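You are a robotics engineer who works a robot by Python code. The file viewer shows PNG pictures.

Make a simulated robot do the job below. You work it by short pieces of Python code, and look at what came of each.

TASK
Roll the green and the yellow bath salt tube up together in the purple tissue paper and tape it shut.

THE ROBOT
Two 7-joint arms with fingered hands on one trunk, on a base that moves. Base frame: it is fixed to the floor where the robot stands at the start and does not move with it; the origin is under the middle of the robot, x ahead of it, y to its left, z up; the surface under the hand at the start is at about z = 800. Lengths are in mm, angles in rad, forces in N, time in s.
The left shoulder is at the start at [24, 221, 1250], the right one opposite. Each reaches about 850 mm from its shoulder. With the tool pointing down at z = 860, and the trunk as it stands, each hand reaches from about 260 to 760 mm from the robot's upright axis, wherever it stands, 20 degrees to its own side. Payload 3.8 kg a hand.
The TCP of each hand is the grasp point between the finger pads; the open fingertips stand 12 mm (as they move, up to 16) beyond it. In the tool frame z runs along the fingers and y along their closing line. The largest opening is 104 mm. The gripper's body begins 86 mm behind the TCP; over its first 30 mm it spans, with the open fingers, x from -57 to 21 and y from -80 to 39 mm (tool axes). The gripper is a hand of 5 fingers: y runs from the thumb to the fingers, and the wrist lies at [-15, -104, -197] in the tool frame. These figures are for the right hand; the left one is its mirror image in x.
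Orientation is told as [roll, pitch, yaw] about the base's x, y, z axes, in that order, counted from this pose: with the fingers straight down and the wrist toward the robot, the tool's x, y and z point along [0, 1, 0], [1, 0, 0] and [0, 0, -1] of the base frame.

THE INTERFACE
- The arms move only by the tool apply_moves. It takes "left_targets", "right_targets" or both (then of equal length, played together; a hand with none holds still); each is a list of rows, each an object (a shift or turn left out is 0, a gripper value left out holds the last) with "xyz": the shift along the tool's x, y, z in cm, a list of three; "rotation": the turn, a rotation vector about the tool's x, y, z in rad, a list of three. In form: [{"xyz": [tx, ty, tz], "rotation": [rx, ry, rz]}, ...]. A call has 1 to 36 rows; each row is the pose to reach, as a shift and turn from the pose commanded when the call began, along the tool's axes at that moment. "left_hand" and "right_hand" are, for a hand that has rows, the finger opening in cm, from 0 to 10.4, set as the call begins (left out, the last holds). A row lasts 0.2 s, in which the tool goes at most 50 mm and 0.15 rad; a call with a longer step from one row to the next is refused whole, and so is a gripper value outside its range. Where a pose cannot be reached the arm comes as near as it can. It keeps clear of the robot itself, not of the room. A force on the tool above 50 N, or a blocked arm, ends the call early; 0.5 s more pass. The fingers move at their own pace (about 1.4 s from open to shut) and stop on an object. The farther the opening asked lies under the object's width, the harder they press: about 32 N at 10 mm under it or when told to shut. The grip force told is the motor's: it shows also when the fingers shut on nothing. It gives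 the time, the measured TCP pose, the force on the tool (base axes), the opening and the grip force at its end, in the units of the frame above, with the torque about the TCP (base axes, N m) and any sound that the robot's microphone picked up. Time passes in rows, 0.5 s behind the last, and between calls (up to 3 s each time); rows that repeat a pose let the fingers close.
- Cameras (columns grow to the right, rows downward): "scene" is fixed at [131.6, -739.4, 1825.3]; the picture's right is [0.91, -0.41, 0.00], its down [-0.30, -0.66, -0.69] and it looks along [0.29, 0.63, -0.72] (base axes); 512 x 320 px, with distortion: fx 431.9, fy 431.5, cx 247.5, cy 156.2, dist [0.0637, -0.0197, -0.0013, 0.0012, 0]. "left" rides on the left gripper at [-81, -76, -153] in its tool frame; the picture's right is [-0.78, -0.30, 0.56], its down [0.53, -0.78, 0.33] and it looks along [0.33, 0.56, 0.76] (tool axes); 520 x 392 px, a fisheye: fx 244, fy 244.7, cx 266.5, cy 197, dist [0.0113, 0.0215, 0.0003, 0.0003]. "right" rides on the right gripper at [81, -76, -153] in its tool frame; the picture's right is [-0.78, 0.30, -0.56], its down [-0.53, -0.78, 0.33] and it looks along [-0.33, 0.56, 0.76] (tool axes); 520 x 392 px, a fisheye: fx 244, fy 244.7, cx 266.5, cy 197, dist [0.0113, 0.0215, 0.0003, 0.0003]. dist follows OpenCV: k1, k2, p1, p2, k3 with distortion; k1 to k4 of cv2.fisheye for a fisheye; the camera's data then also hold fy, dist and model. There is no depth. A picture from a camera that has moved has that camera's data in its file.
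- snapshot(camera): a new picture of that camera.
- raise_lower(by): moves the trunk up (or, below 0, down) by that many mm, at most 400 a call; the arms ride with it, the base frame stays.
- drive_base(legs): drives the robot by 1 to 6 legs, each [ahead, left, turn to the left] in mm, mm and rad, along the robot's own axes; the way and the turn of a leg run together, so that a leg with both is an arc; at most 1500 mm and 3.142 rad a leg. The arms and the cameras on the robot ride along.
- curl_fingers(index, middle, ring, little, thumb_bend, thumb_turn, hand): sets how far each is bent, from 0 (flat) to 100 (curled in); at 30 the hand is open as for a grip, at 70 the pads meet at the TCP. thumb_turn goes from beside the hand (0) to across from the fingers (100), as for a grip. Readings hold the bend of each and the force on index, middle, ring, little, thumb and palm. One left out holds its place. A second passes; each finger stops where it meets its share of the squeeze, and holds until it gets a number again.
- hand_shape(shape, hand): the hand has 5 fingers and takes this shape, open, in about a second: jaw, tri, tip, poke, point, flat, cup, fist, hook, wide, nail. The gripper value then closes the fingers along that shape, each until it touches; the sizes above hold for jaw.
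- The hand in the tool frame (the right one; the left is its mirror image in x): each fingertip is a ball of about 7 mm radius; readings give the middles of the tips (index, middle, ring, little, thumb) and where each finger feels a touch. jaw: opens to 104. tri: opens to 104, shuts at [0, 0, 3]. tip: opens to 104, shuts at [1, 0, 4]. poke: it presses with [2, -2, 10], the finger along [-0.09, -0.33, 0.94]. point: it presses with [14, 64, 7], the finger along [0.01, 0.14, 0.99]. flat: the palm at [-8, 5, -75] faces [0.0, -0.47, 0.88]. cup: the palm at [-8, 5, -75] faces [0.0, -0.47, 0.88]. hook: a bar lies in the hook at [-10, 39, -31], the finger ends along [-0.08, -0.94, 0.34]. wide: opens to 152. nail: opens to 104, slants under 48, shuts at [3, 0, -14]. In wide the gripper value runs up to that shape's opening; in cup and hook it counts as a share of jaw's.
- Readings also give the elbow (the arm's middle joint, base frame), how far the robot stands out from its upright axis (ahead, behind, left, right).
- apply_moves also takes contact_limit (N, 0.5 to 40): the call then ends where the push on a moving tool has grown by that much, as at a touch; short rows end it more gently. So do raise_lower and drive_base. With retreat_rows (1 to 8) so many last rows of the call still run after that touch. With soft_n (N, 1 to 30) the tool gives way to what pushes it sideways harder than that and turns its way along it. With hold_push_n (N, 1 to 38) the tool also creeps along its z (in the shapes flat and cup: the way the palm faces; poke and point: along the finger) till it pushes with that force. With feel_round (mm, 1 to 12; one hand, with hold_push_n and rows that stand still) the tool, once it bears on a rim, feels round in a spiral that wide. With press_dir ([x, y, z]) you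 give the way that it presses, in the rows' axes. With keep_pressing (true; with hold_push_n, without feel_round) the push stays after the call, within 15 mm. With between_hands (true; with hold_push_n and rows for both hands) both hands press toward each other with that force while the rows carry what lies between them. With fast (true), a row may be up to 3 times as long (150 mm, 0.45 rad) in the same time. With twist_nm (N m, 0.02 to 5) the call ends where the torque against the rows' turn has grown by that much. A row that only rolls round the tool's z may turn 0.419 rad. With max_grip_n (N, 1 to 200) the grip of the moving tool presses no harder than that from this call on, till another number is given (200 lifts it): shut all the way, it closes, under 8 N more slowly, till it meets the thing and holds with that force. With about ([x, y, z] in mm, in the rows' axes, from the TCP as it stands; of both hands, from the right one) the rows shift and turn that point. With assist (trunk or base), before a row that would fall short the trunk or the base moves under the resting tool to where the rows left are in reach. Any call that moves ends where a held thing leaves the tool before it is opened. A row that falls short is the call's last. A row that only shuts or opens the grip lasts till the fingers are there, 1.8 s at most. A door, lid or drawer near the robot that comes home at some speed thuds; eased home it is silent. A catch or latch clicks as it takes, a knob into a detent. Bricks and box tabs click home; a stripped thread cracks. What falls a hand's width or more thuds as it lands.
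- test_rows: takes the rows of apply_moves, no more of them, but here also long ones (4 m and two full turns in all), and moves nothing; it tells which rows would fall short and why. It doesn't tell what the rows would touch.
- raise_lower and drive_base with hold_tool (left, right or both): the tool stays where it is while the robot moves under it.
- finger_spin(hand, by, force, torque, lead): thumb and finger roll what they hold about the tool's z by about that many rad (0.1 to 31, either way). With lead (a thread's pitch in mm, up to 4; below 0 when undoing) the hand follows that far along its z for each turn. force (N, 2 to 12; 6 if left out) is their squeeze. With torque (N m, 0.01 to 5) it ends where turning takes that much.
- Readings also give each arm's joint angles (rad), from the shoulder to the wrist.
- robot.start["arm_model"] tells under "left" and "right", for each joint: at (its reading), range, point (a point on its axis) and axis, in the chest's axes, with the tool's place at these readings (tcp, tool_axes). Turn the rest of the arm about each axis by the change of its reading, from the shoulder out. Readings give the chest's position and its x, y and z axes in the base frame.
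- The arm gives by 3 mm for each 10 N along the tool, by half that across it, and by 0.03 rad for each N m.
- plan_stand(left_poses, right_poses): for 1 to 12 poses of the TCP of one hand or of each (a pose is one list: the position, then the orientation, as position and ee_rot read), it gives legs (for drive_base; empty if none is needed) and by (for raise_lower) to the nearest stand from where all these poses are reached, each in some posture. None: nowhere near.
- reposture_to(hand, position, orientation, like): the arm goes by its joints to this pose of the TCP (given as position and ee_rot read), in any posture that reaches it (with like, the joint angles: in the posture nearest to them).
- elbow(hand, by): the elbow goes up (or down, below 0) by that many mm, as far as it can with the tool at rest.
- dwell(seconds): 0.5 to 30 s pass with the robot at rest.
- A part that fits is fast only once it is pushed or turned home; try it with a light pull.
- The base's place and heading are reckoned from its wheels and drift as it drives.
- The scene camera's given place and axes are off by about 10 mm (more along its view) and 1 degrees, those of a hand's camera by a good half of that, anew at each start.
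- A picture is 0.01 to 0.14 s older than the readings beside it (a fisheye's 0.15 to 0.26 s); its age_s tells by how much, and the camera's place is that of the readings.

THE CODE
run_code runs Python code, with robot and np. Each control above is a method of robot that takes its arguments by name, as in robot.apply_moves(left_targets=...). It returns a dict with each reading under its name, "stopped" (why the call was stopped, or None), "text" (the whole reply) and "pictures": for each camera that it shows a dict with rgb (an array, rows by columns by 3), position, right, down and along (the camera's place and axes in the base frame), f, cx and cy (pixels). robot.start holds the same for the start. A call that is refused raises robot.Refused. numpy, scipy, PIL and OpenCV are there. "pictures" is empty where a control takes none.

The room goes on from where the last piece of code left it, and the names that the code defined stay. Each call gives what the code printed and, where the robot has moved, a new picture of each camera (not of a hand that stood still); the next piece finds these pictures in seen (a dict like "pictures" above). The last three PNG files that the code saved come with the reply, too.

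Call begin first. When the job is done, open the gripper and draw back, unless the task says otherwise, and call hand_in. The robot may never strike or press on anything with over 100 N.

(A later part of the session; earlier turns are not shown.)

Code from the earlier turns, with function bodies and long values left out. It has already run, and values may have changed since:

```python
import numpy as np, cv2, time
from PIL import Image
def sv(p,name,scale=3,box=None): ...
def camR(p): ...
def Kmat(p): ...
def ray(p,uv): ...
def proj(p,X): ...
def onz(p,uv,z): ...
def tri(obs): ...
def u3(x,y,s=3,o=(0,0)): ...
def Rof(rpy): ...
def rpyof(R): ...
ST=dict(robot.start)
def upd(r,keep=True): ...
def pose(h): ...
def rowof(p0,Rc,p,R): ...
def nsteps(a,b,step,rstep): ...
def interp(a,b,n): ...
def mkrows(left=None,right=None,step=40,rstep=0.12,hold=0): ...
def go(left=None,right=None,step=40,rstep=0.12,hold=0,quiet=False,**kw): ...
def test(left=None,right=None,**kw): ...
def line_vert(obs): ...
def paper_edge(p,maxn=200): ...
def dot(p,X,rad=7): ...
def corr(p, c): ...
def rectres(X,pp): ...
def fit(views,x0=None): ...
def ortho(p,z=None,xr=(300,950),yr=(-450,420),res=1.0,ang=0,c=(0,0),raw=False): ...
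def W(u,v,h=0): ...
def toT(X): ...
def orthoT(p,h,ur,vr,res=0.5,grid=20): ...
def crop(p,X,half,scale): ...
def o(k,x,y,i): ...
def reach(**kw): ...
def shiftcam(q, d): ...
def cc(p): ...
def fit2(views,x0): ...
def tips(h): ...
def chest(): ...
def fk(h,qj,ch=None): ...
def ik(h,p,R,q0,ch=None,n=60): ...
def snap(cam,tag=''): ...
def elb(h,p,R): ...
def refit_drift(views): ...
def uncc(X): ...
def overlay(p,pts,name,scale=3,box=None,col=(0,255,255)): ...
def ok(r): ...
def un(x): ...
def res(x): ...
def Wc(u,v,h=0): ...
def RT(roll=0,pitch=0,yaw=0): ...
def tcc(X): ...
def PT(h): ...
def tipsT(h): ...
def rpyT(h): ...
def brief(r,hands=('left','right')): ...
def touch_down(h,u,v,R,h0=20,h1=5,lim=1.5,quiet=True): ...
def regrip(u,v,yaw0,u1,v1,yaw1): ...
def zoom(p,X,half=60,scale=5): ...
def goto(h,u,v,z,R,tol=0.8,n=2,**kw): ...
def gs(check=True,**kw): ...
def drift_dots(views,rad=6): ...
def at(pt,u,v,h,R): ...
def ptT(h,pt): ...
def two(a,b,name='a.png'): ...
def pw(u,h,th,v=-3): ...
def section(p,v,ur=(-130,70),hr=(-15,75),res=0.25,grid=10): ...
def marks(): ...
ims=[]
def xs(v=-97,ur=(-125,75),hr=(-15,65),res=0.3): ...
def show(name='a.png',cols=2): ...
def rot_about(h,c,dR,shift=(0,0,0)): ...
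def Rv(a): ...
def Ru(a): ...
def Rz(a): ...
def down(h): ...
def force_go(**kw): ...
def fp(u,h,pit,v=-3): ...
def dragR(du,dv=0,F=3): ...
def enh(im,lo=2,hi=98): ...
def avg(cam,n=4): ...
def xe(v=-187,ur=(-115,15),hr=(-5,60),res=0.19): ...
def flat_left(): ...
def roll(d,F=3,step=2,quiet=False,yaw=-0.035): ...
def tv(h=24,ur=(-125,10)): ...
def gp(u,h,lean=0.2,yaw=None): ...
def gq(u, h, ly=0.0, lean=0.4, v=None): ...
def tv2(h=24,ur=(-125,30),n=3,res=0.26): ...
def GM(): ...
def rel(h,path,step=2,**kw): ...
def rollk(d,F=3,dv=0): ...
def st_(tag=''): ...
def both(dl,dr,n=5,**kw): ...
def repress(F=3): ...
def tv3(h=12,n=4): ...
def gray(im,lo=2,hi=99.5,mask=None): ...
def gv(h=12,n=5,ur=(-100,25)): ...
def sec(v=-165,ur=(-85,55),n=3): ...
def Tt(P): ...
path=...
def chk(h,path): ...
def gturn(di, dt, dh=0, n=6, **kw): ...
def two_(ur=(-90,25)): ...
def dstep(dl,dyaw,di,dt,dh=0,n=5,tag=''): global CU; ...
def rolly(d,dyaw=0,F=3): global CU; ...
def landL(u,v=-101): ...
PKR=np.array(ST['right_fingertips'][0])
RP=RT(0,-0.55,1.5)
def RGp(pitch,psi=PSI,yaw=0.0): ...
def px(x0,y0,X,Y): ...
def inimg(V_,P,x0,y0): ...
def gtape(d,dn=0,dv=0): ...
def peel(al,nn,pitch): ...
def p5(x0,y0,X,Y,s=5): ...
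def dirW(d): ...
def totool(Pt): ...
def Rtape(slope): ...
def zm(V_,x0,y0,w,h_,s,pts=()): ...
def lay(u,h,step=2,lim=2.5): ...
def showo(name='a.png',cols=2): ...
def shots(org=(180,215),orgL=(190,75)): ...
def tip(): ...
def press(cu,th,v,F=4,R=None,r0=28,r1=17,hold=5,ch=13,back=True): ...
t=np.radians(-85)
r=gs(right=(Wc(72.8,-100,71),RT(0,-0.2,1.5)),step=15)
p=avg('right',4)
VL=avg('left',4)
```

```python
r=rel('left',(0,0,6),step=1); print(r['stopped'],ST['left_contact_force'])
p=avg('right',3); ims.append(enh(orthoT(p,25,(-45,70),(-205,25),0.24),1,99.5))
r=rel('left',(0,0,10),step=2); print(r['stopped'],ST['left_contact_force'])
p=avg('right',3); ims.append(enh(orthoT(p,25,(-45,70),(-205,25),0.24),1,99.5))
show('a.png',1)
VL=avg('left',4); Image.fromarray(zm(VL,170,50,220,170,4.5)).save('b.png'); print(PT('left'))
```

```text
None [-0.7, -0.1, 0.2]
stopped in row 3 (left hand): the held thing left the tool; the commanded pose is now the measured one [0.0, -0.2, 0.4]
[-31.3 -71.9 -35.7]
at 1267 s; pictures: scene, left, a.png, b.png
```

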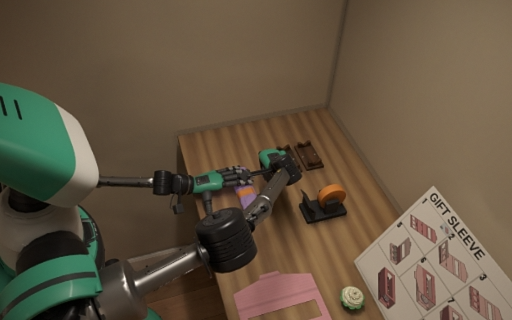

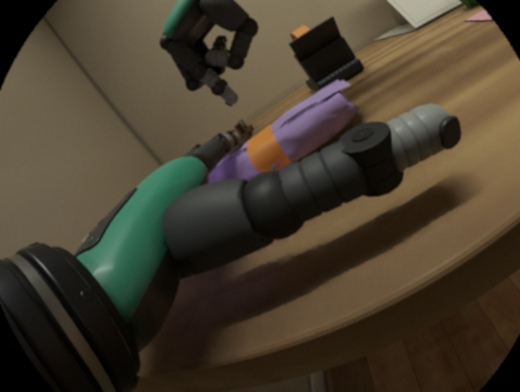

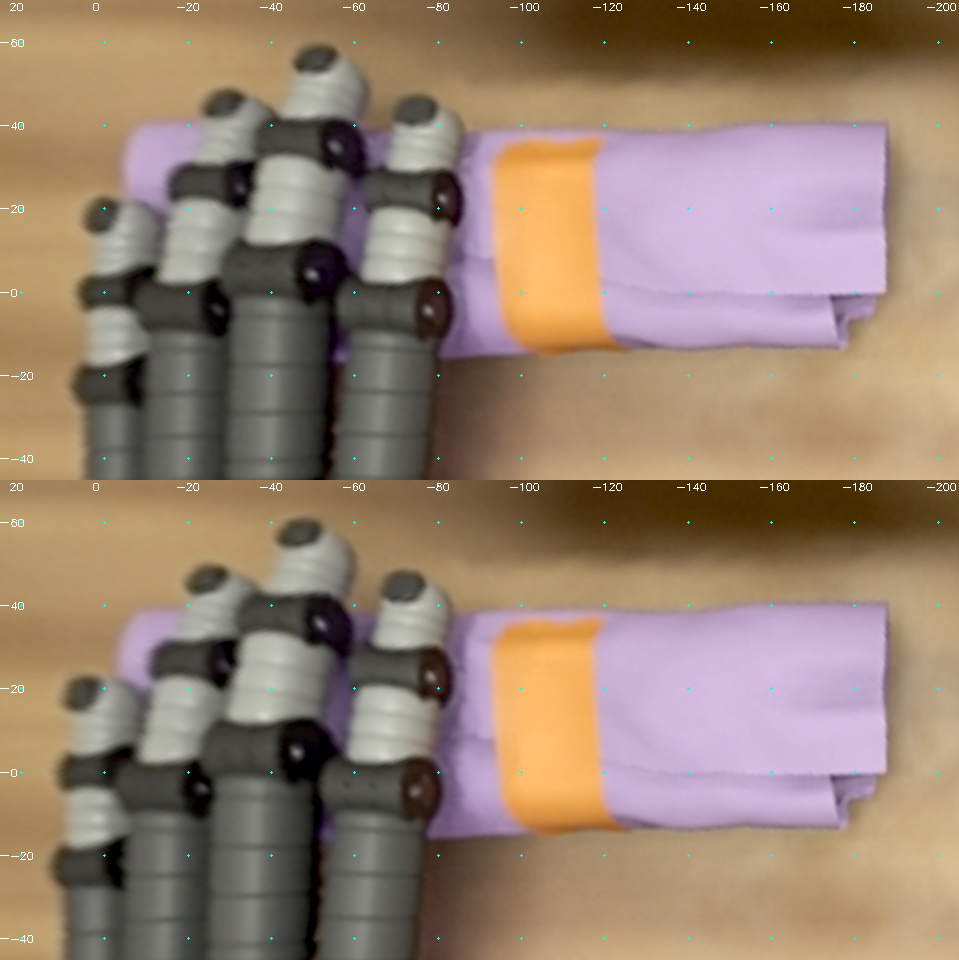

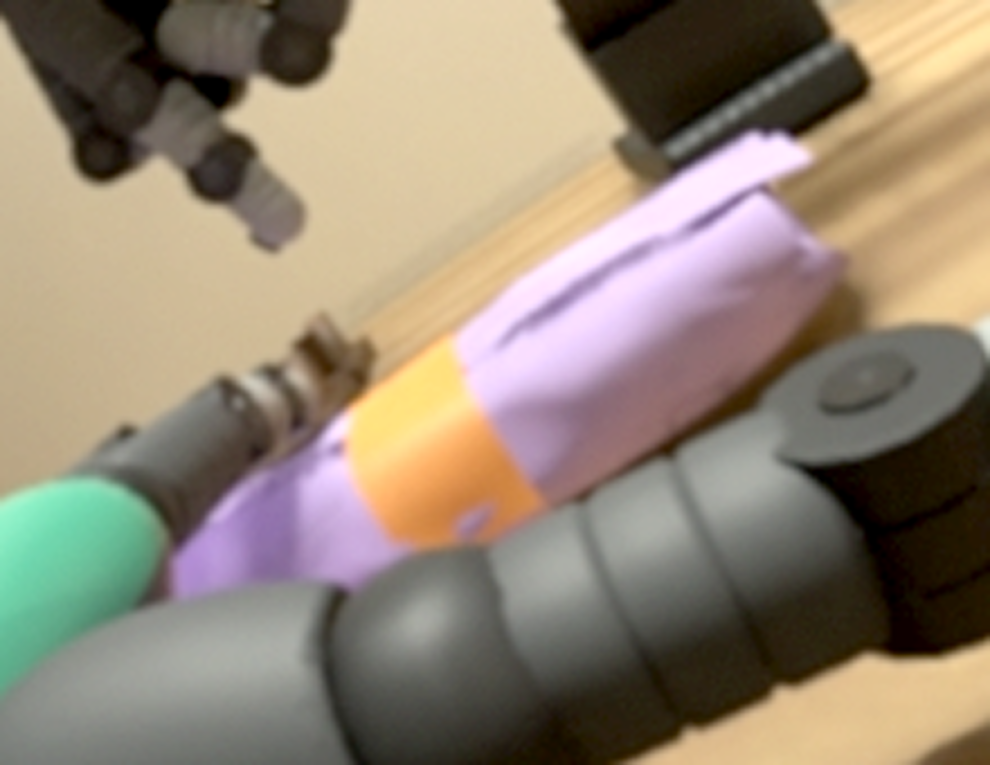

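```python
pL,RLc=pose('left')
d=lambda du,dv,dh: Wc(du,dv,dh)-Wc(0,0,0)
print(reach(left=[(pL+d(0,0,30),RLc),(pL+d(-90,0,35),RLc)]))
r=force_go(left=(pL+d(0,0,30),RLc),step=5)
r=gs(left=(pL+d(-90,0,35),RLc),step=15,contact_limit=5)
p=avg('right',4); ims.append(enh(orthoT(p,25,(-45,80),(-205,25),0.22),1,99.5))
show('a.png',1)
VL=avg('left',4); Image.fromarray(zm(VL,150,40,260,190,4)).save('b.png'); print(PT('left'))
```

```text
ok
L [-31.  -71.6  -6.4] [-0.059 -0.543  0.009] F [-0.3, -0.3, -0.3] w 159.9 g 0.1 ff [0.0, 0.0, 0.1, 0.1, 0.1, 0.0] el [-525.   80.   81.]
L [-121.4  -73.1    0.3] [-0.059 -0.543  0.008] F [0.2, 0.8, -0.6] w 160.5 g 0.0 ff [0.0, 0.0, 0.0, 0.0, 0.0, 0.0] el [-612.   84.  113.]
[-121.4  -73.1    0.3]
at 1273 s; pictures: scene, left, a.png, b.png
```

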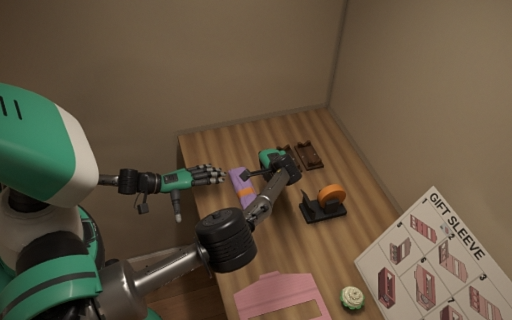

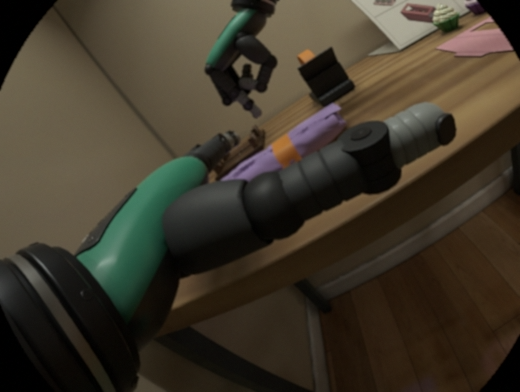

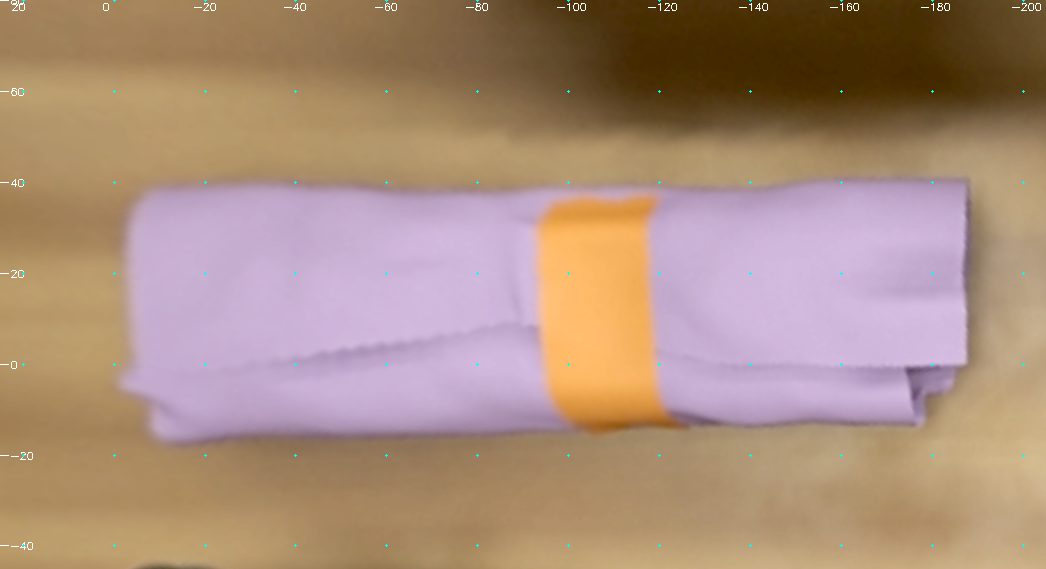

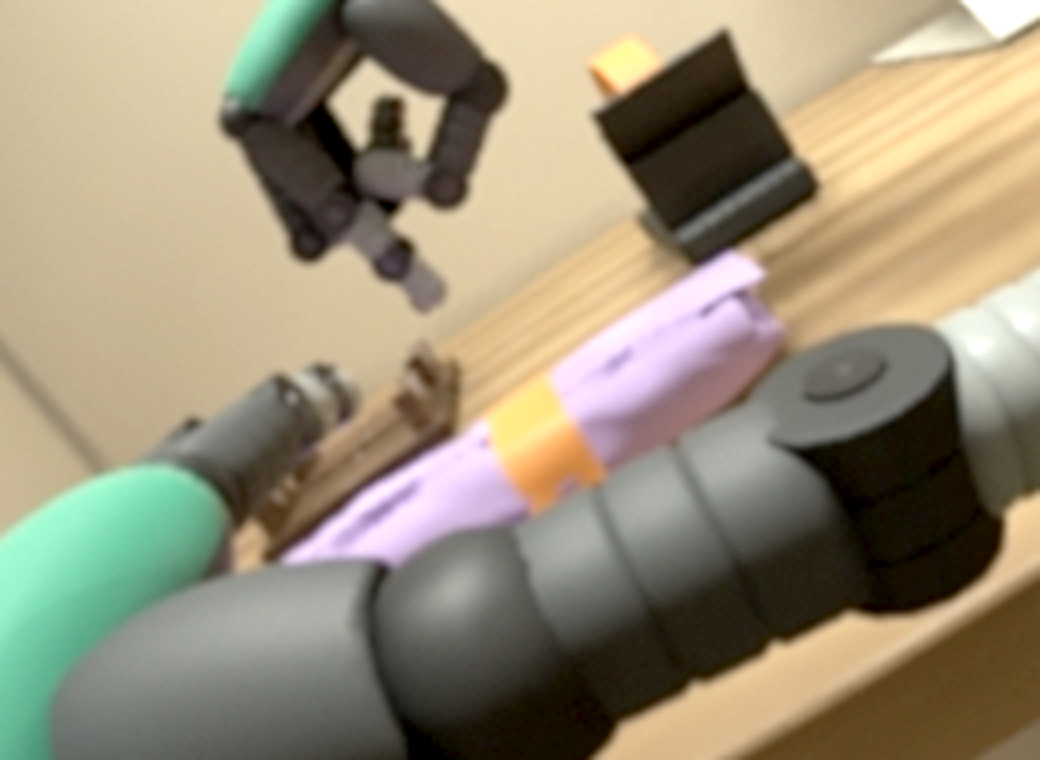

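```python
r=upd(robot.dwell(15)); print(r.get('sound'), r['stopped'])
p=avg('right',4); ims.append(enh(orthoT(p,25,(-45,80),(-205,25),0.22),1,99.5)); show('a.png',1)
path=[(Wc(60,-150,75),RT(0,-0.55,1.45)),(Wc(52,-210,60),RT(0,-0.95,1.4)),(Wc(52,-210,44),RT(0,-0.95,1.4))]
print(reach(right=path)); chk('right',path)
```

```text
Traceback (most recent call last):
  File "code193", line 1, in <module>
    r=upd(robot.dwell(15)); print(r.get('sound'), r['stopped'])
          ~~~~~~~~~~~^^^^
TypeError: Robot.__getattr__.<locals>.call() takes 0 positional arguments but 1 was given
at 1273 s; pictures: none, as the robot has not moved
```

```python
r=upd(robot.dwell(seconds=15)); print(r.get('sound'), r['stopped'])
p=avg('right',4); ims.append(enh(orthoT(p,25,(-45,80),(-205,25),0.22),1,99.5)); show('a.png',1)
path=[(Wc(60,-150,75),RT(0,-0.55,1.45)),(Wc(52,-210,60),RT(0,-0.95,1.4)),(Wc(52,-210,44),RT(0,-0.95,1.4))]
print(reach(right=path)); chk('right',path)
```

```text
None None
ok
[ 1.68  0.52 -1.88  1.35 -0.14  0.41  1.58] 0.0 el [-137. -592.  297.] wr [[  52. -342.  189.]]
[ 1.13  0.72 -1.36  1.39  0.05  0.61  1.03] 0.0 el [-194. -654.  190.] wr [[  29. -430.   90.]]
[ 1.1   0.7  -1.35  1.35  0.05  0.63  1.01] 0.0 el [-196. -648.  183.] wr [[  29. -430.   74.]]
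at 1288 s; pictures: scene, a.png
```

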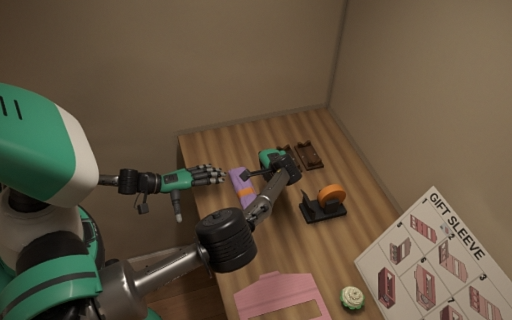

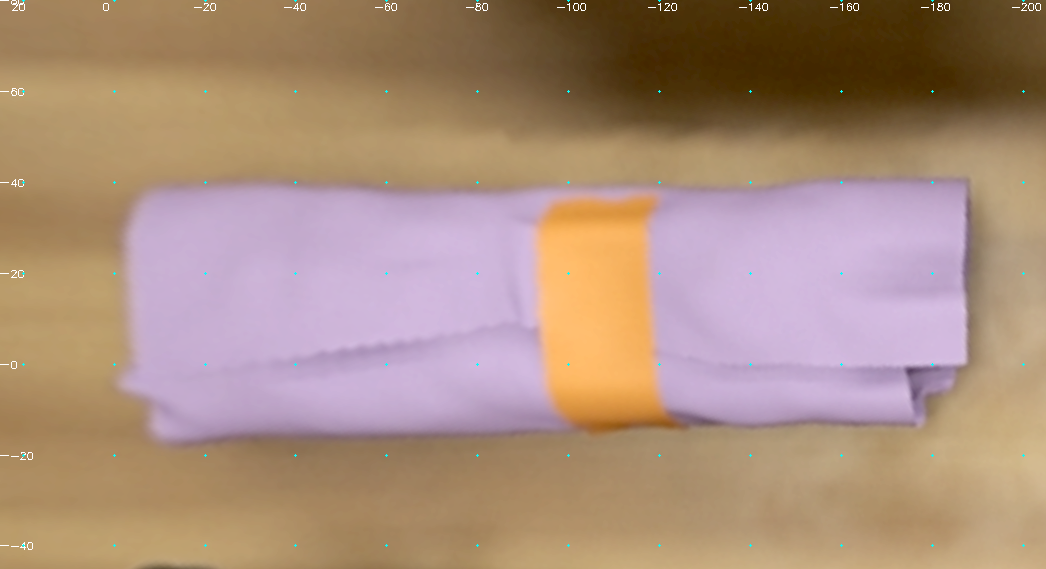

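```python
r=gs(right=[(Wc(60,-150,75),RT(0,-0.55,1.45)),(Wc(52,-215,62),RT(0,-0.95,1.4))],step=15,rstep=0.08)
r=gs(right=(Wc(52,-215,48),RT(0,-0.95,1.4)),step=5,contact_limit=3)
p=sec(-175,(-35,60),5); show('a.png',1)
q=proj(cc(p),np.array([W(12,-175,14)]))[0]; print(q)
x0=int(q[0]-70); y0=int(q[1]-80)
Image.fromarray(zm(p,x0,y0,150,130,6.5)).save('b.png')
```

```text
R [  52.1 -216.1   60.9] [-0.002 -0.953  1.399] F [0.2, -0.1, 0.2] w 0.1 g 0.0 ff [0.0, 0.0, 0.0, 0.1, 0.1, 0.1] el [-196. -655.  186.]
R [  53.1 -213.1   47.5] [ 0.002 -0.951  1.397] F [-0.8, 0.7, 0.1] w 0.1 g 0.1 ff [0.1, 0.0, 0.0, 0.1, 0.1, 0.0] el [-200. -649.  182.]
[187.236 238.166]
at 1291 s; pictures: scene, right, a.png, b.png
```

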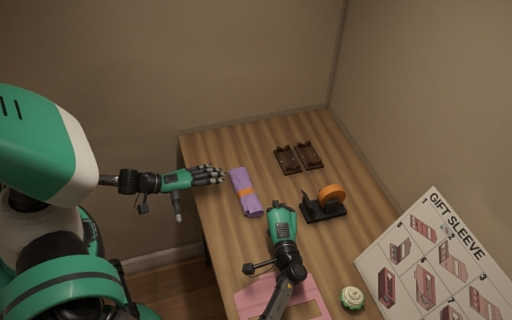

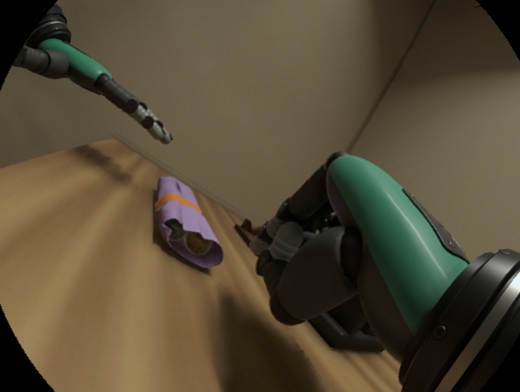

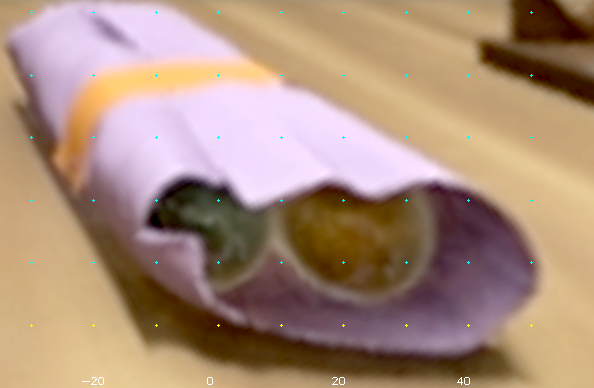

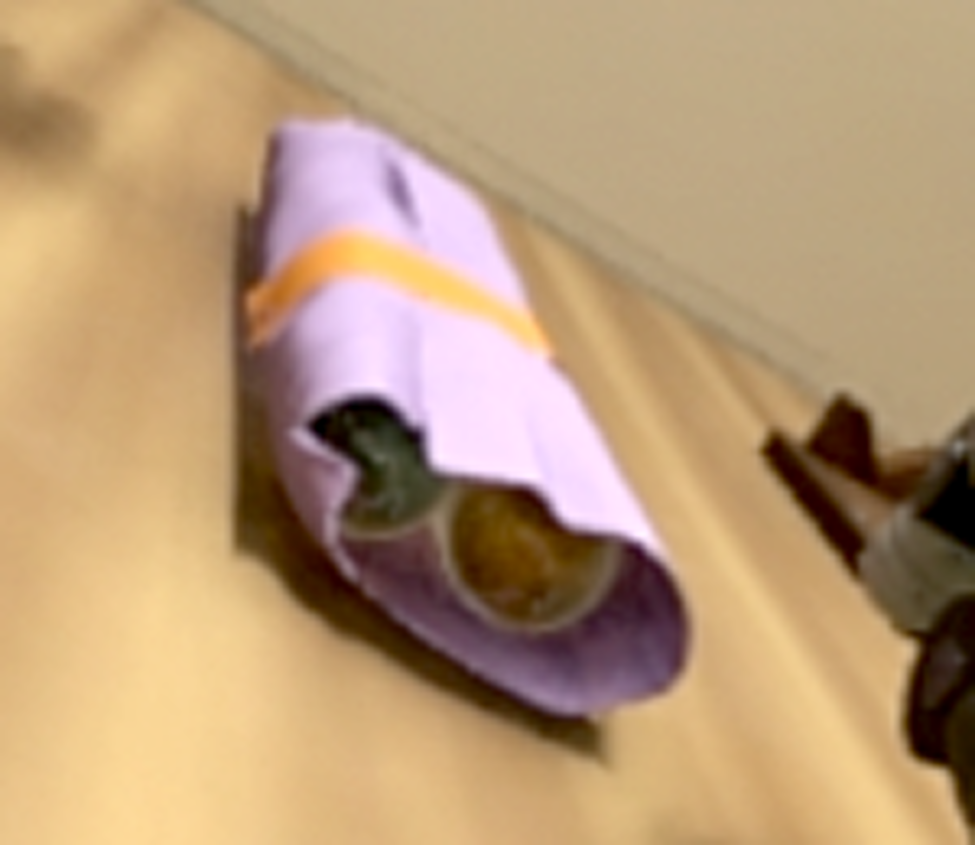

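```python
r=gs(right=[(Wc(52,-215,70),RT(0,-0.95,1.4)),(Wc(50,-150,80),RT(0,-0.6,1.45)),at(PKR,10,-107,58,RP)],step=15,rstep=0.08)
r=go(right=at(PKR,-2,-107,44,RP),step=6,quiet=True,contact_limit=2)
r=press(-1,-5,-114,F=3.5)
r=press(-1,-5,-101,F=3.5)
r=go(right=at(PKR,22,-107,44,RP),step=8,quiet=True)
r=press(25,-8,-101,F=3.5)
r=press(25,-8,-113,F=3.5)
r=go(right=at(PKR,22,-107,58,RP),step=6,quiet=True)
r=gs(right=(Wc(72.8,-100,71),RT(0,-0.2,1.5)),step=15)
p=avg('right',4); ims.append(enh(orthoT(p,25,(-45,80),(-205,25),0.22),1,99.5)); show('a.png',1)
path=[(Wc(72,-20,100),RT(0,-0.1,1.5)),(Wc(72,80,110),RT(0,0,1.5))]
print(reach(right=path)); chk('right',path)
```

```text
R [  11.4 -109.1   62.7] [ 0.004 -0.544  1.506] F [0.0, 0.8, -0.4] w 0.1 g 0.1 ff [0.0, 0.1, 0.0, 0.1, 0.0, 0.0] el [-135. -572.  292.]
th -5 v -114 touch [  -2.9 -113.2   30.3] r 17.4 pressed [  -3.2 -113.2   29.9] r 17.0 F [-1.3, -0.2, 4.1] L [0.6, -0.7, -0.6] None
th -5 v -101 touch [  -3.1 -102.3   31.4] r 18.5 pressed [  -2.1 -102.7   29.5] r 16.5 F [-0.6, -0.5, 4.0] L [-0.3, -0.9, -0.2] None
th -8 v -101 touch [  23.2 -100.    31.3] r 18.4 pressed [  23.8 -100.3   32.8] r 19.8 F [-1.2, -0.3, 3.2] L [0.3, 0.0, -0.2] None
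th -8 v -113 touch [  23.5 -113.6   31.1] r 18.2 pressed [  21.5 -113.3   31.3] r 18.6 F [1.2, 1.5, 4.3] L [0.9, 0.6, 0.2] None
R [  74.  -100.4   70.6] [ 0.008 -0.205  1.5  ] F [0.8, -0.1, 0.1] w 0.1 g 0.1 ff [0.0, 0.1, 0.0, 0.0, 0.1, 0.0] el [-132. -472.  351.]
right hand would fall short: row 2 (row 2: the arm is stretched; short by 100.0 mm and 0.105 rad; no clear posture reaches the last pose from here; it does with the base 71.0 mm ahead and 71.0 to the left and the trunk moved by -150.0; with assist the robot lo
[ 1.74 -0.39 -2.27  0.17 -0.26  0.99  2.12] 0.1147 el [-189. -344.  303.] wr [[  78. -144.  286.]]
[-1.15 -0.4  -2.57  0.03 -2.86 -2.01  3.  ] 4.332 el [-701. -442.  281.] wr [[ 80. -25. 307.]]
at 1324 s; pictures: scene, right, a.png
```

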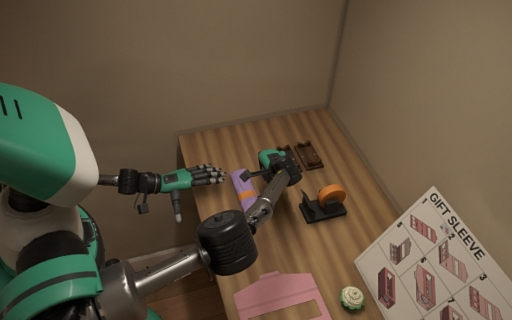

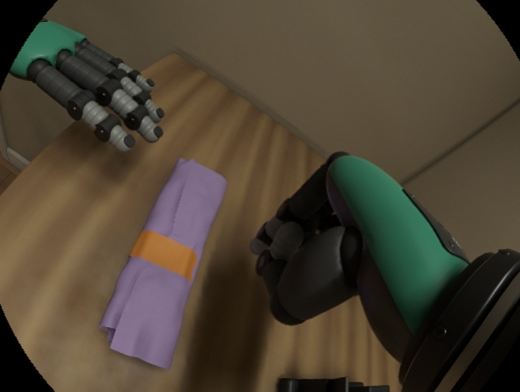

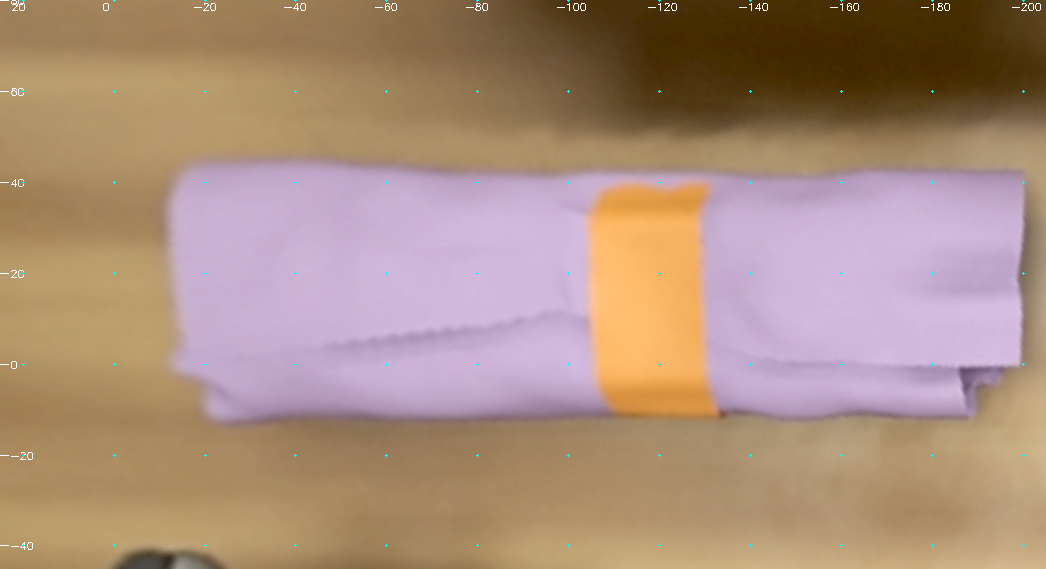

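```python
for yaw,vv in [(0.3,-30),(0.0,-30),(0.3,-10),(0.0,0)]:
    path=[(Wc(70,-80,95),RT(0,-0.1,0.9)),(Wc(65,vv,85),RT(0,0,yaw))]
    print(yaw,vv,reach(right=path)); chk('right',path)
    P_,R_=path[-1]; print('cam',Tt(P_+R_@np.array([81,-76,-153.])).round(0))
```

```text
0.3 -30 right hand would fall short: row 1, 2 (row 1: joint 3, 7 at its end (1 is at the shoulder); short by 3.0 mm and 0.07 rad; another posture of the arm reaches the last pose; with assist the robot looks for a place from which the rows are in reach)
[ 2.3  -0.22 -2.57  1.23 -0.29  0.21  3.  ] 0.1507 el [-188. -397.  450.] wr [[   5. -186.  281.]]
[ 2.73 -0.4  -2.57  1.23  0.52  0.35  3.  ] 1.0161 el [-283. -365.  528.] wr [[-30. -75. 282.]]
cam [[-32.  25. 238.]]
0.0 -30 right hand would fall short: row 1, 2 (row 1: joint 3, 7 at its end (1 is at the shoulder); short by 3.0 mm and 0.07 rad; another posture of the arm reaches the last pose; with assist the robot looks for a place from which the rows are in reach)
[ 2.3  -0.22 -2.57  1.23 -0.29  0.21  3.  ] 0.1507 el [-188. -397.  450.] wr [[   5. -186.  281.]]
[ 2.97 -0.4  -2.57  1.38  0.75  0.38  3.  ] 1.3032 el [-335. -374.  561.] wr [[-39. -45. 282.]]
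cam [[-11.  51. 238.]]
0.3 -10 right hand would fall short: row 1, 2 (row 1: joint 3, 7 at its end (1 is at the shoulder); short by 3.0 mm and 0.07 rad; another posture of the arm reaches the last pose; with assist the robot looks for a place from which the rows are in reach)
[ 2.3  -0.22 -2.57  1.23 -0.29  0.21  3.  ] 0.1507 el [-188. -397.  450.] wr [[   5. -186.  281.]]
[ 2.71 -0.4  -2.57  1.17  0.5   0.36  3.  ] 1.0547 el [-279. -364.  525.] wr [[-30. -55. 282.]]
cam [[-32.  45. 238.]]
0.0 0 right hand would fall short: row 1, 2 (row 1: joint 3, 7 at its end (1 is at the shoulder); short by 3.0 mm and 0.07 rad; the last pose is in reach with the trunk moved by -150.0 mm; with assist the robot looks for a place from which the rows are in reach)
[ 2.3  -0.22 -2.57  1.23 -0.29  0.21  3.  ] 0.1507 el [-188. -397.  450.] wr [[   5. -186.  281.]]
[ 2.97 -0.4  -2.57  1.31  0.74  0.39  3.  ] 1.3779 el [-335. -374.  561.] wr [[-39. -15. 282.]]
cam [[-11.  81. 238.]]
at 1324 s; pictures: scene
```

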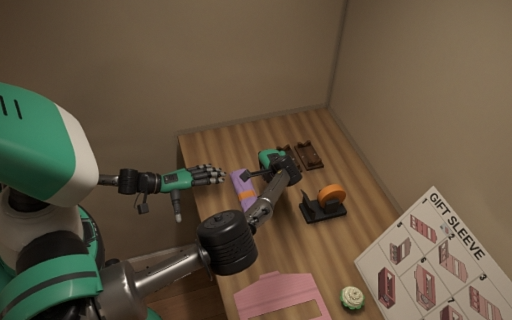

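```python
res_=[]
for yaw in (1.0,1.2,1.4):
  for pit in (-0.25,-0.1,0.05):
    for rol in (0,0.2,-0.2):
      for uu,vv,hh in ((55,-30,60),(55,0,60),(55,-60,60)):
        P_,R_=Wc(uu,vv,hh),RT(rol,pit,yaw)
        qj=np.array(ST['right_joint angles'])
        for pp_,RR_ in interp(pose('right'),(P_,R_),4): qj,e_,el_=ik('right',pp_,RR_,qj)
        cam=Tt(P_+R_@np.array([81,-76,-153.]))[0]
        if e_<0.02: res_.append((round(cam[1]),yaw,pit,rol,uu,vv,hh,qj.round(2),cam.round(0)))
res_.sort(key=lambda a:-a[0])
for a_ in res_[:8]: print(a_)
pL,RLc=pose('left')
for dv in (60,90,120):
    print(dv); chk('left',[(pL+d(20,dv,10),RLc)])
```

```text
(-43, 1.2, -0.1, -0.2, 55, 0, 60, array([ 2.06, -0.39, -2.57,  0.89, -0.54,  0.3 ,  2.91]), array([-80., -43., 186.]))
(-44, 1.0, 0.05, 0, 55, -30, 60, array([ 2.03, -0.36, -2.57,  0.77, -0.41,  0.55,  3.  ]), array([-50., -44., 217.]))
(-51, 1.0, -0.1, 0.2, 55, 0, 60, array([ 1.92, -0.31, -2.5 ,  0.7 , -0.12,  0.47,  2.72]), array([-36., -51., 218.]))
(-55, 1.2, -0.1, 0, 55, 0, 60, array([ 1.94, -0.34, -2.49,  0.71, -0.21,  0.48,  2.56]), array([-53., -55., 205.]))
(-55, 1.2, 0.05, -0.2, 55, -30, 60, array([ 2.07, -0.38, -2.57,  0.85, -0.52,  0.48,  2.86]), array([-72., -55., 197.]))
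(-60, 1.0, 0.05, 0.2, 55, -30, 60, array([ 1.93, -0.32, -2.55,  0.63, -0.16,  0.67,  2.8 ]), array([-23., -60., 230.]))
(-63, 1.0, -0.1, 0, 55, -30, 60, array([ 2.11, -0.3 , -2.57,  1.02, -0.4 ,  0.26,  3.  ]), array([-62., -63., 205.]))
(-64, 1.2, 0.05, 0, 55, -30, 60, array([ 1.96, -0.35, -2.55,  0.65, -0.24,  0.66,  2.63]), array([-45., -64., 217.]))
60
[-0.31  0.89 -0.08  2.32 -0.02 -0.53  0.86] 0.0 el [-601.  124.  143.] wr [[-292.   12.  124.]]
90
[-0.37  0.96  0.02  2.28  0.04 -0.45  0.89] 0.0 el [-604.  138.  164.] wr [[-292.   42.  124.]]
120
[-0.44  1.03  0.11  2.23  0.09 -0.37  0.91] 0.0 el [-607.  150.  183.] wr [[-292.   72.  124.]]
at 1324 s; pictures: none, as the robot has not moved
```

```python
path=[(Wc(65,-60,72),RT(0,-0.15,1.35)),(Wc(58,-8,64),RT(0,-0.1,1.2))]
r=gs(right=path,step=15,rstep=0.06)
p=avg('right',5); print(Tt(np.array(cc(p)['position'])) if isinstance(cc(p),dict) else '')
ims.append(enh(orthoT(p,22,(-45,80),(-215,25),0.22),1,99.5)); show('a.png',1)
```

```text
R [56.8 -6.6 64.4] [-0.004 -0.097  1.197] F [-0.2, -0.3, 1.1] w 0.1 g 0.1 ff [0.0, 0.0, 0.0, 0.0, 0.0, 0.1] el [-163. -383.  342.]
[[-48.136 -53.683 207.307]]
at 1326 s; pictures: scene, right, a.png
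```

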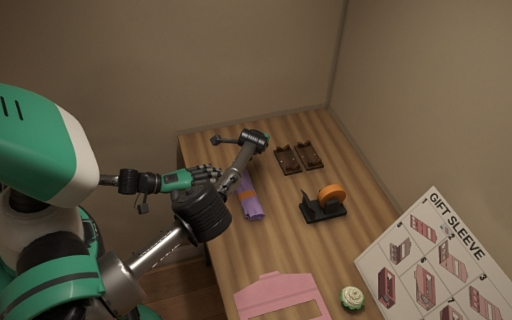

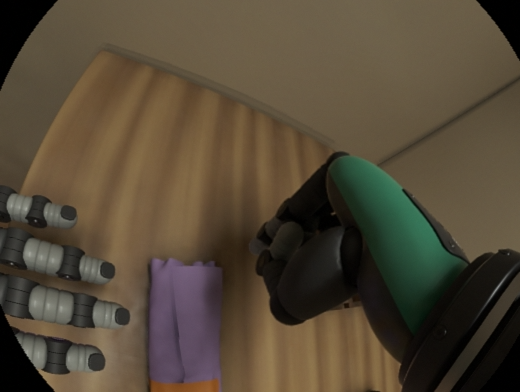

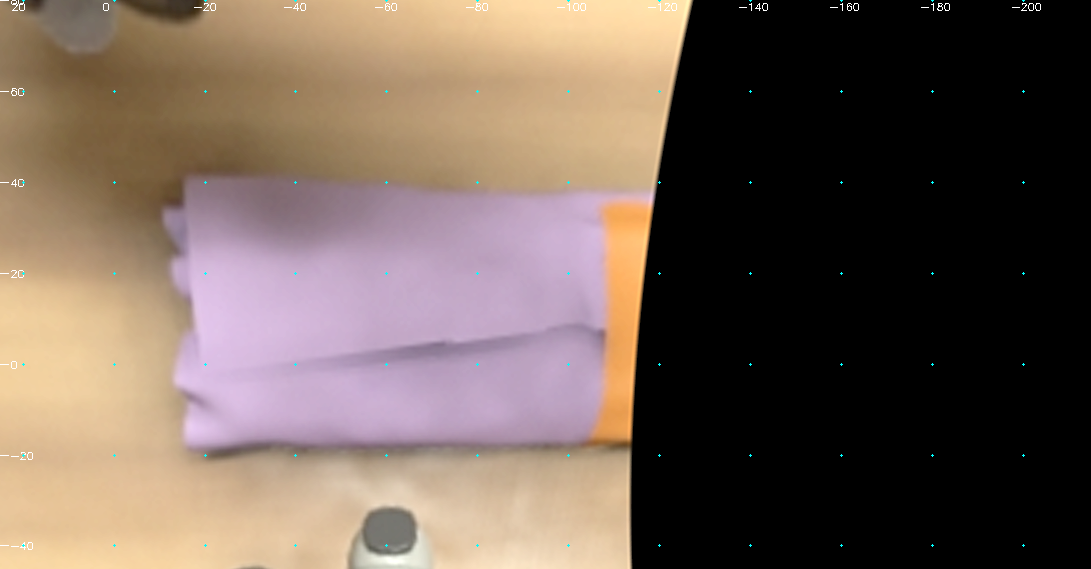

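```python
r=gs(right=[(Wc(65,-60,75),RT(0,-0.15,1.35)),(Wc(65,-150,80),RT(0,-0.55,1.45)),(Wc(54,-226,66),RT(0,-0.95,1.4))],step=20,rstep=0.08)
r=gs(right=(Wc(54,-226,50),RT(0,-0.95,1.4)),step=5,contact_limit=3)
p=sec(-186,(-35,60),5); show('a.png',1)
q=proj(cc(p),np.array([W(14,-186,14)]))[0]
x0=int(q[0]-70); y0=int(q[1]-80)
Image.fromarray(zm(p,x0,y0,150,130,6.5)).save('b.png')
```

```text
R [  54.3 -227.1   65.2] [ 0.    -0.954  1.4  ] F [0.2, 0.2, -0.7] w 0.1 g 0.1 ff [0.0, 0.0, 0.0, 0.1, 0.0, 0.0] el [-226. -651.  153.]
R [  53.  -225.5   48.9] [ 0.    -0.956  1.398] F [0.0, -0.5, -0.5] w 0.1 g 0.1 ff [0.0, 0.1, 0.0, 0.0, 0.0, 0.0] el [-222. -648.  147.]
at 1331 s; pictures: scene, right, a.png, b.png
```

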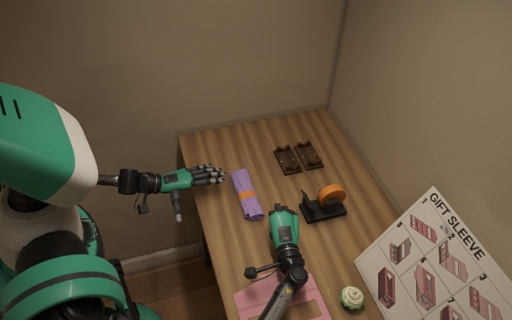

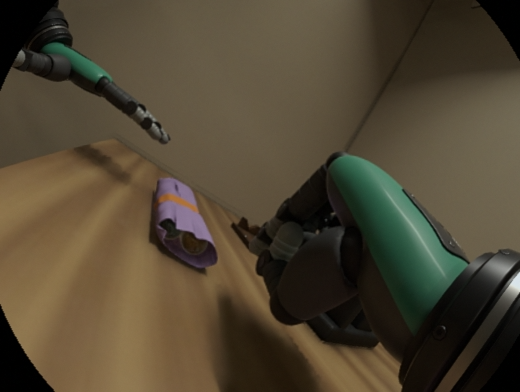

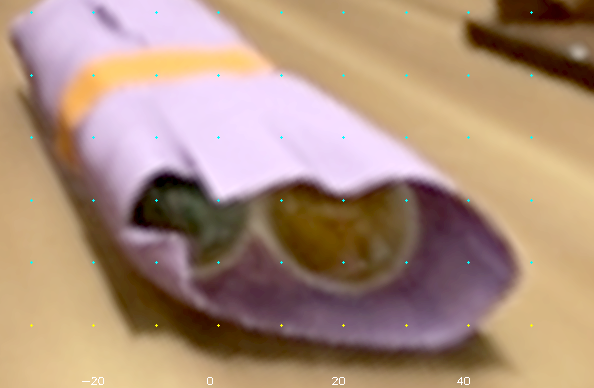

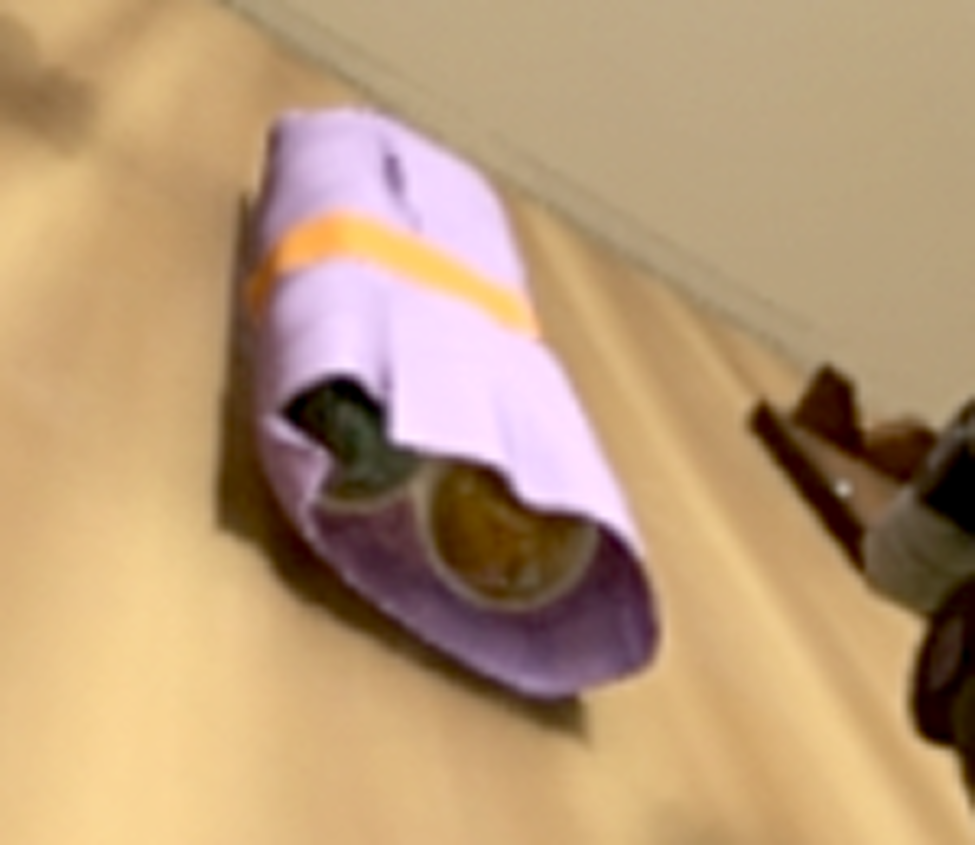

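```python
pR,RRc=pose('right')
r=gs(right=[(pR+d(0,0,60),RRc),(pR+d(-30,-50,110),RT(0,-0.7,1.3))],step=20,rstep=0.08)
pL,RLc=pose('left')
print(reach(left=(pL+d(0,10,70),RLc))); chk('left',[(pL+d(0,10,70),RLc)])
r=gs(left=(pL+d(0,10,70),RLc),step=15)
r=upd(robot.raise_lower(by=80)); print(r['stopped'],PT('left'),PT('right'))
```

```text
R [  24.3 -275.7  160.9] [-0.004 -0.694  1.303] F [0.1, -0.8, -0.5] w 0.1 g 0.1 ff [0.0, 0.0, 0.0, 0.0, 0.1, 0.0] el [-223. -733.  274.]
left hand would fall short: row 1 (row 1: joint 4 at its end (1 is at the shoulder); short by 23.0 mm and 0.0 rad; the last pose is in reach with the trunk moved by 50.0 mm; with assist the robot looks for a place from which the rows are in reach)
[-0.29  0.87 -0.09  2.51 -0.01 -0.78  0.82] 0.0792 el [-598.  118.  138.] wr [[-312.  -38.  184.]]
NOT MOVED: left hand would fall short: row 1 (row 1: joint 4 at its end (1 is at the shoulder); short by 23.0 mm and 0.0 rad; the last pose is in reach with the trunk moved by 50.0 mm; with assist the robot looks for a place from which the rows are in reach)
None [-122.2  -73.2   78.7] [  24.3 -275.8  238.3]
at 1334 s; pictures: scene, right, left
```

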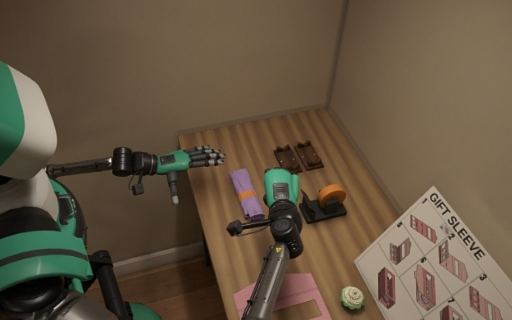

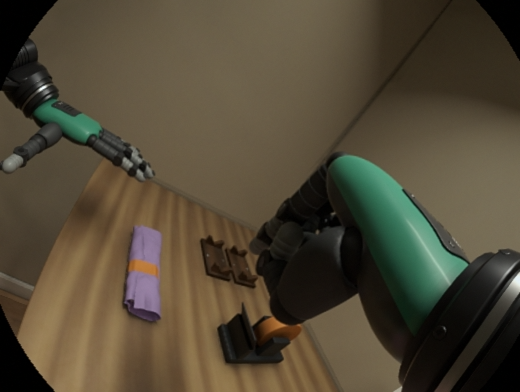

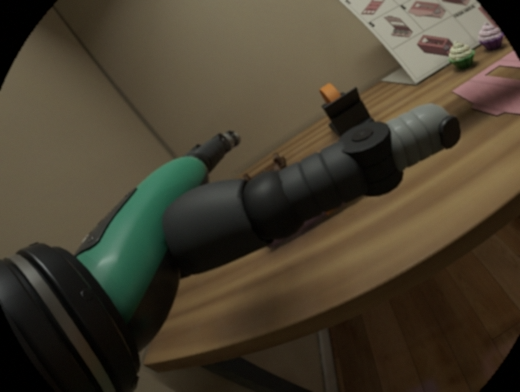

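```python
r=upd(robot.hand_shape(shape='jaw',hand='right')); r=upd(robot.hand_shape(shape='jaw',hand='left'))
r=upd(robot.dwell(seconds=10)); print(r['stopped'],r.get('sound'))
print({k:v for k,v in ST.items() if 'open' in k or 'width' in k or 'contact_force' in k}, PT('left'),PT('right'))
p=avg('right',5); ims.append(enh(orthoT(p,22,(-45,80),(-225,15),0.24),1,99.5)); show('a.png',1)
ps=avg('scene',3); s0=robot.start['pictures']['scene']['rgb']
Image.fromarray(np.vstack([cv2.resize(np.asarray(s0),(1024,640),interpolation=cv2.INTER_CUBIC),cv2.resize(ps['rgb'],(1024,640),interpolation=cv2.INTER_CUBIC)])).save('b.png')
```

```text
None None
{'left_contact_force': [0.0, -0.2, -0.9], 'left_gripper_width': 97.7, 'right_contact_force': [-0.1, 1.0, -0.8], 'right_gripper_width': 98.7} [-122.   -71.3   79.2] [  23.7 -275.6  239.8]
at 1351 s; pictures: scene, right, left, a.png, b.png
```

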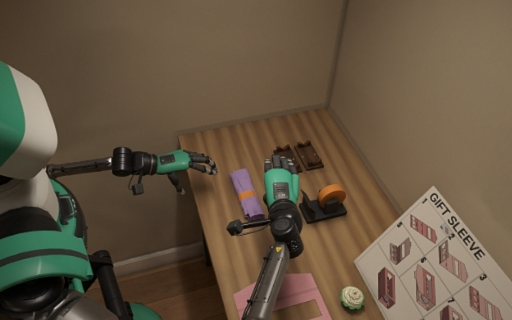

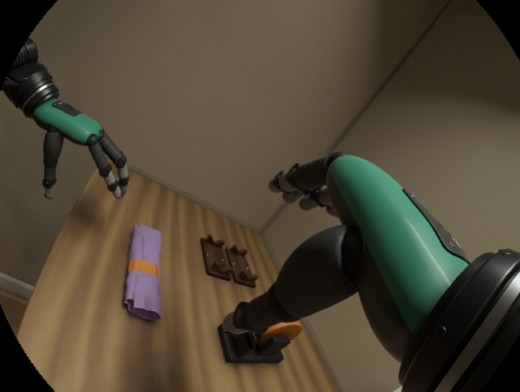

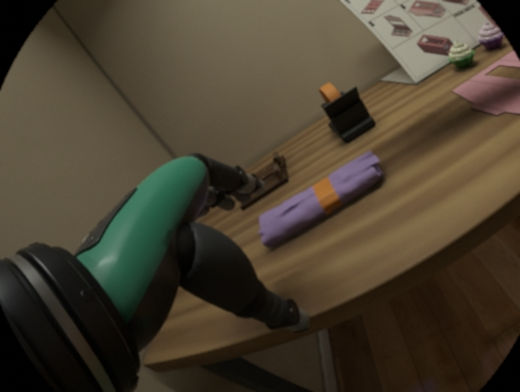

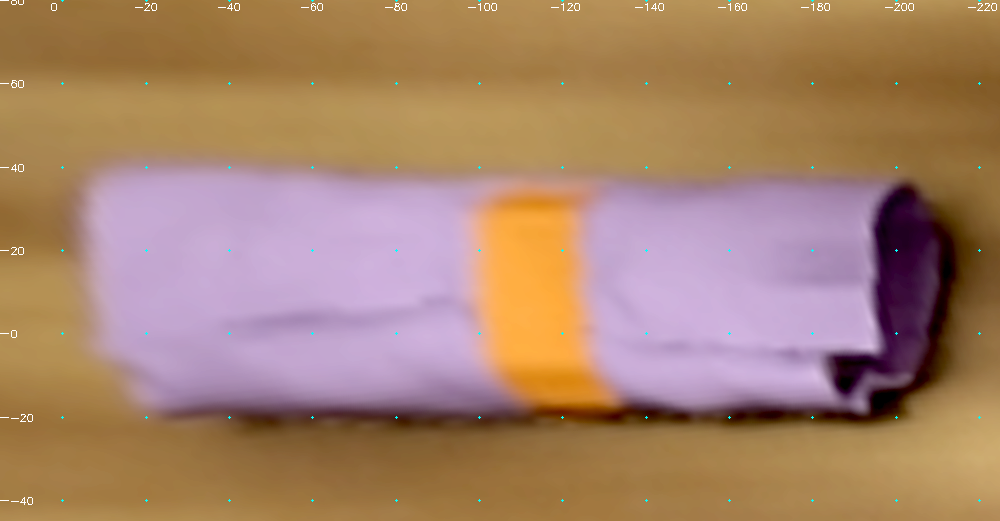

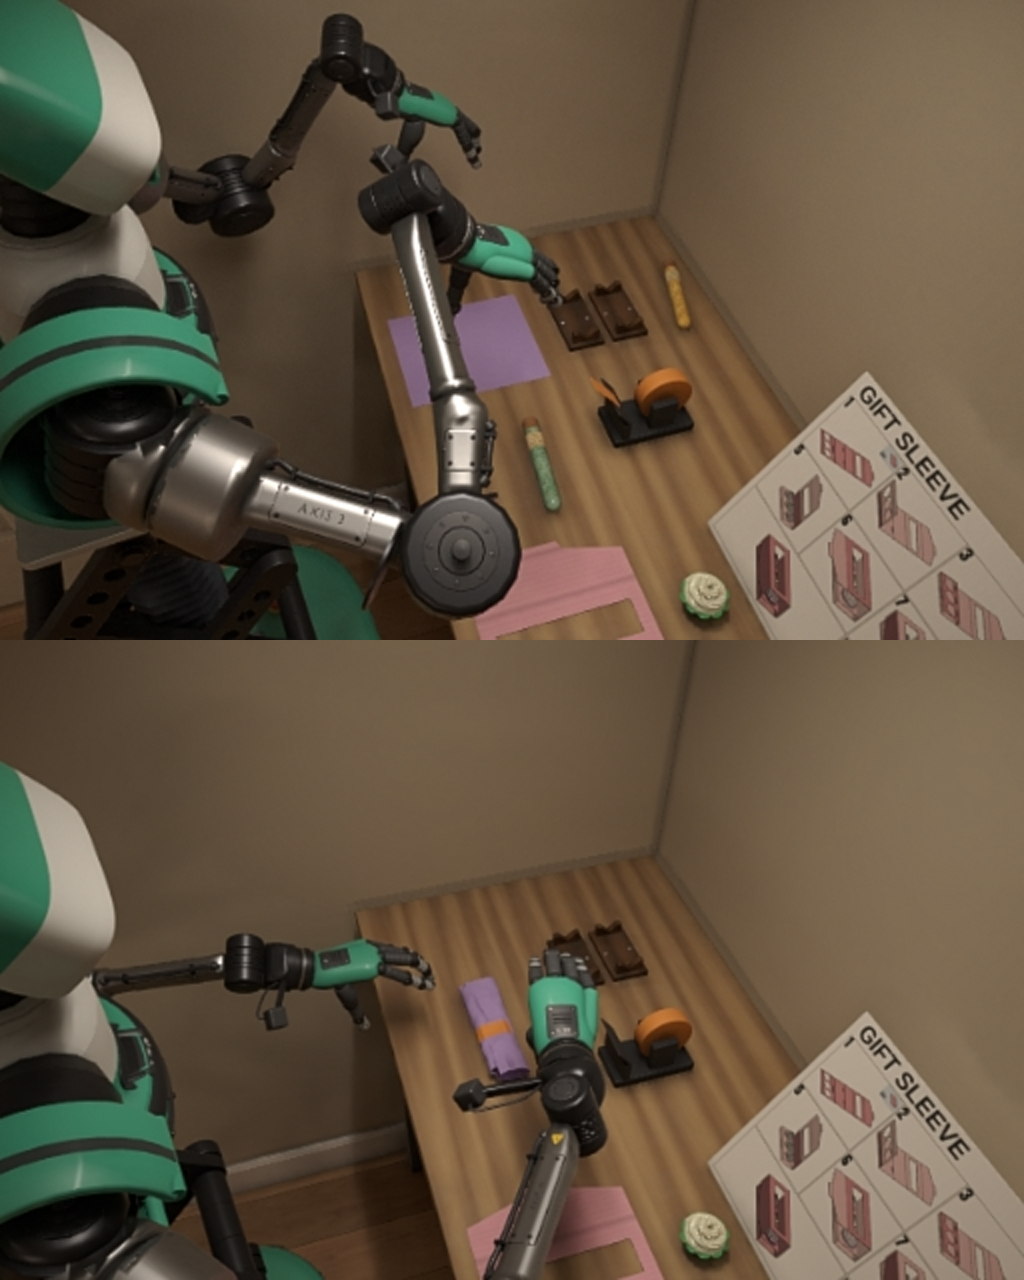

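```python
r=upd(robot.raise_lower(by=70)); print(r['stopped'],PT('left'),PT('right'),ST['left_contact_force'],ST['right_contact_force'])
VL=avg('left',4); Image.fromarray(zm(VL,220,110,200,170,4.5)).save('a.png')
```

```text
None [-122.1  -73.1  146.6] [  23.2 -275.   310. ] [-0.6, 0.7, 0.3] [-0.1, 0.4, 0.1]
at 1357 s; pictures: scene, right, left, a.png
```

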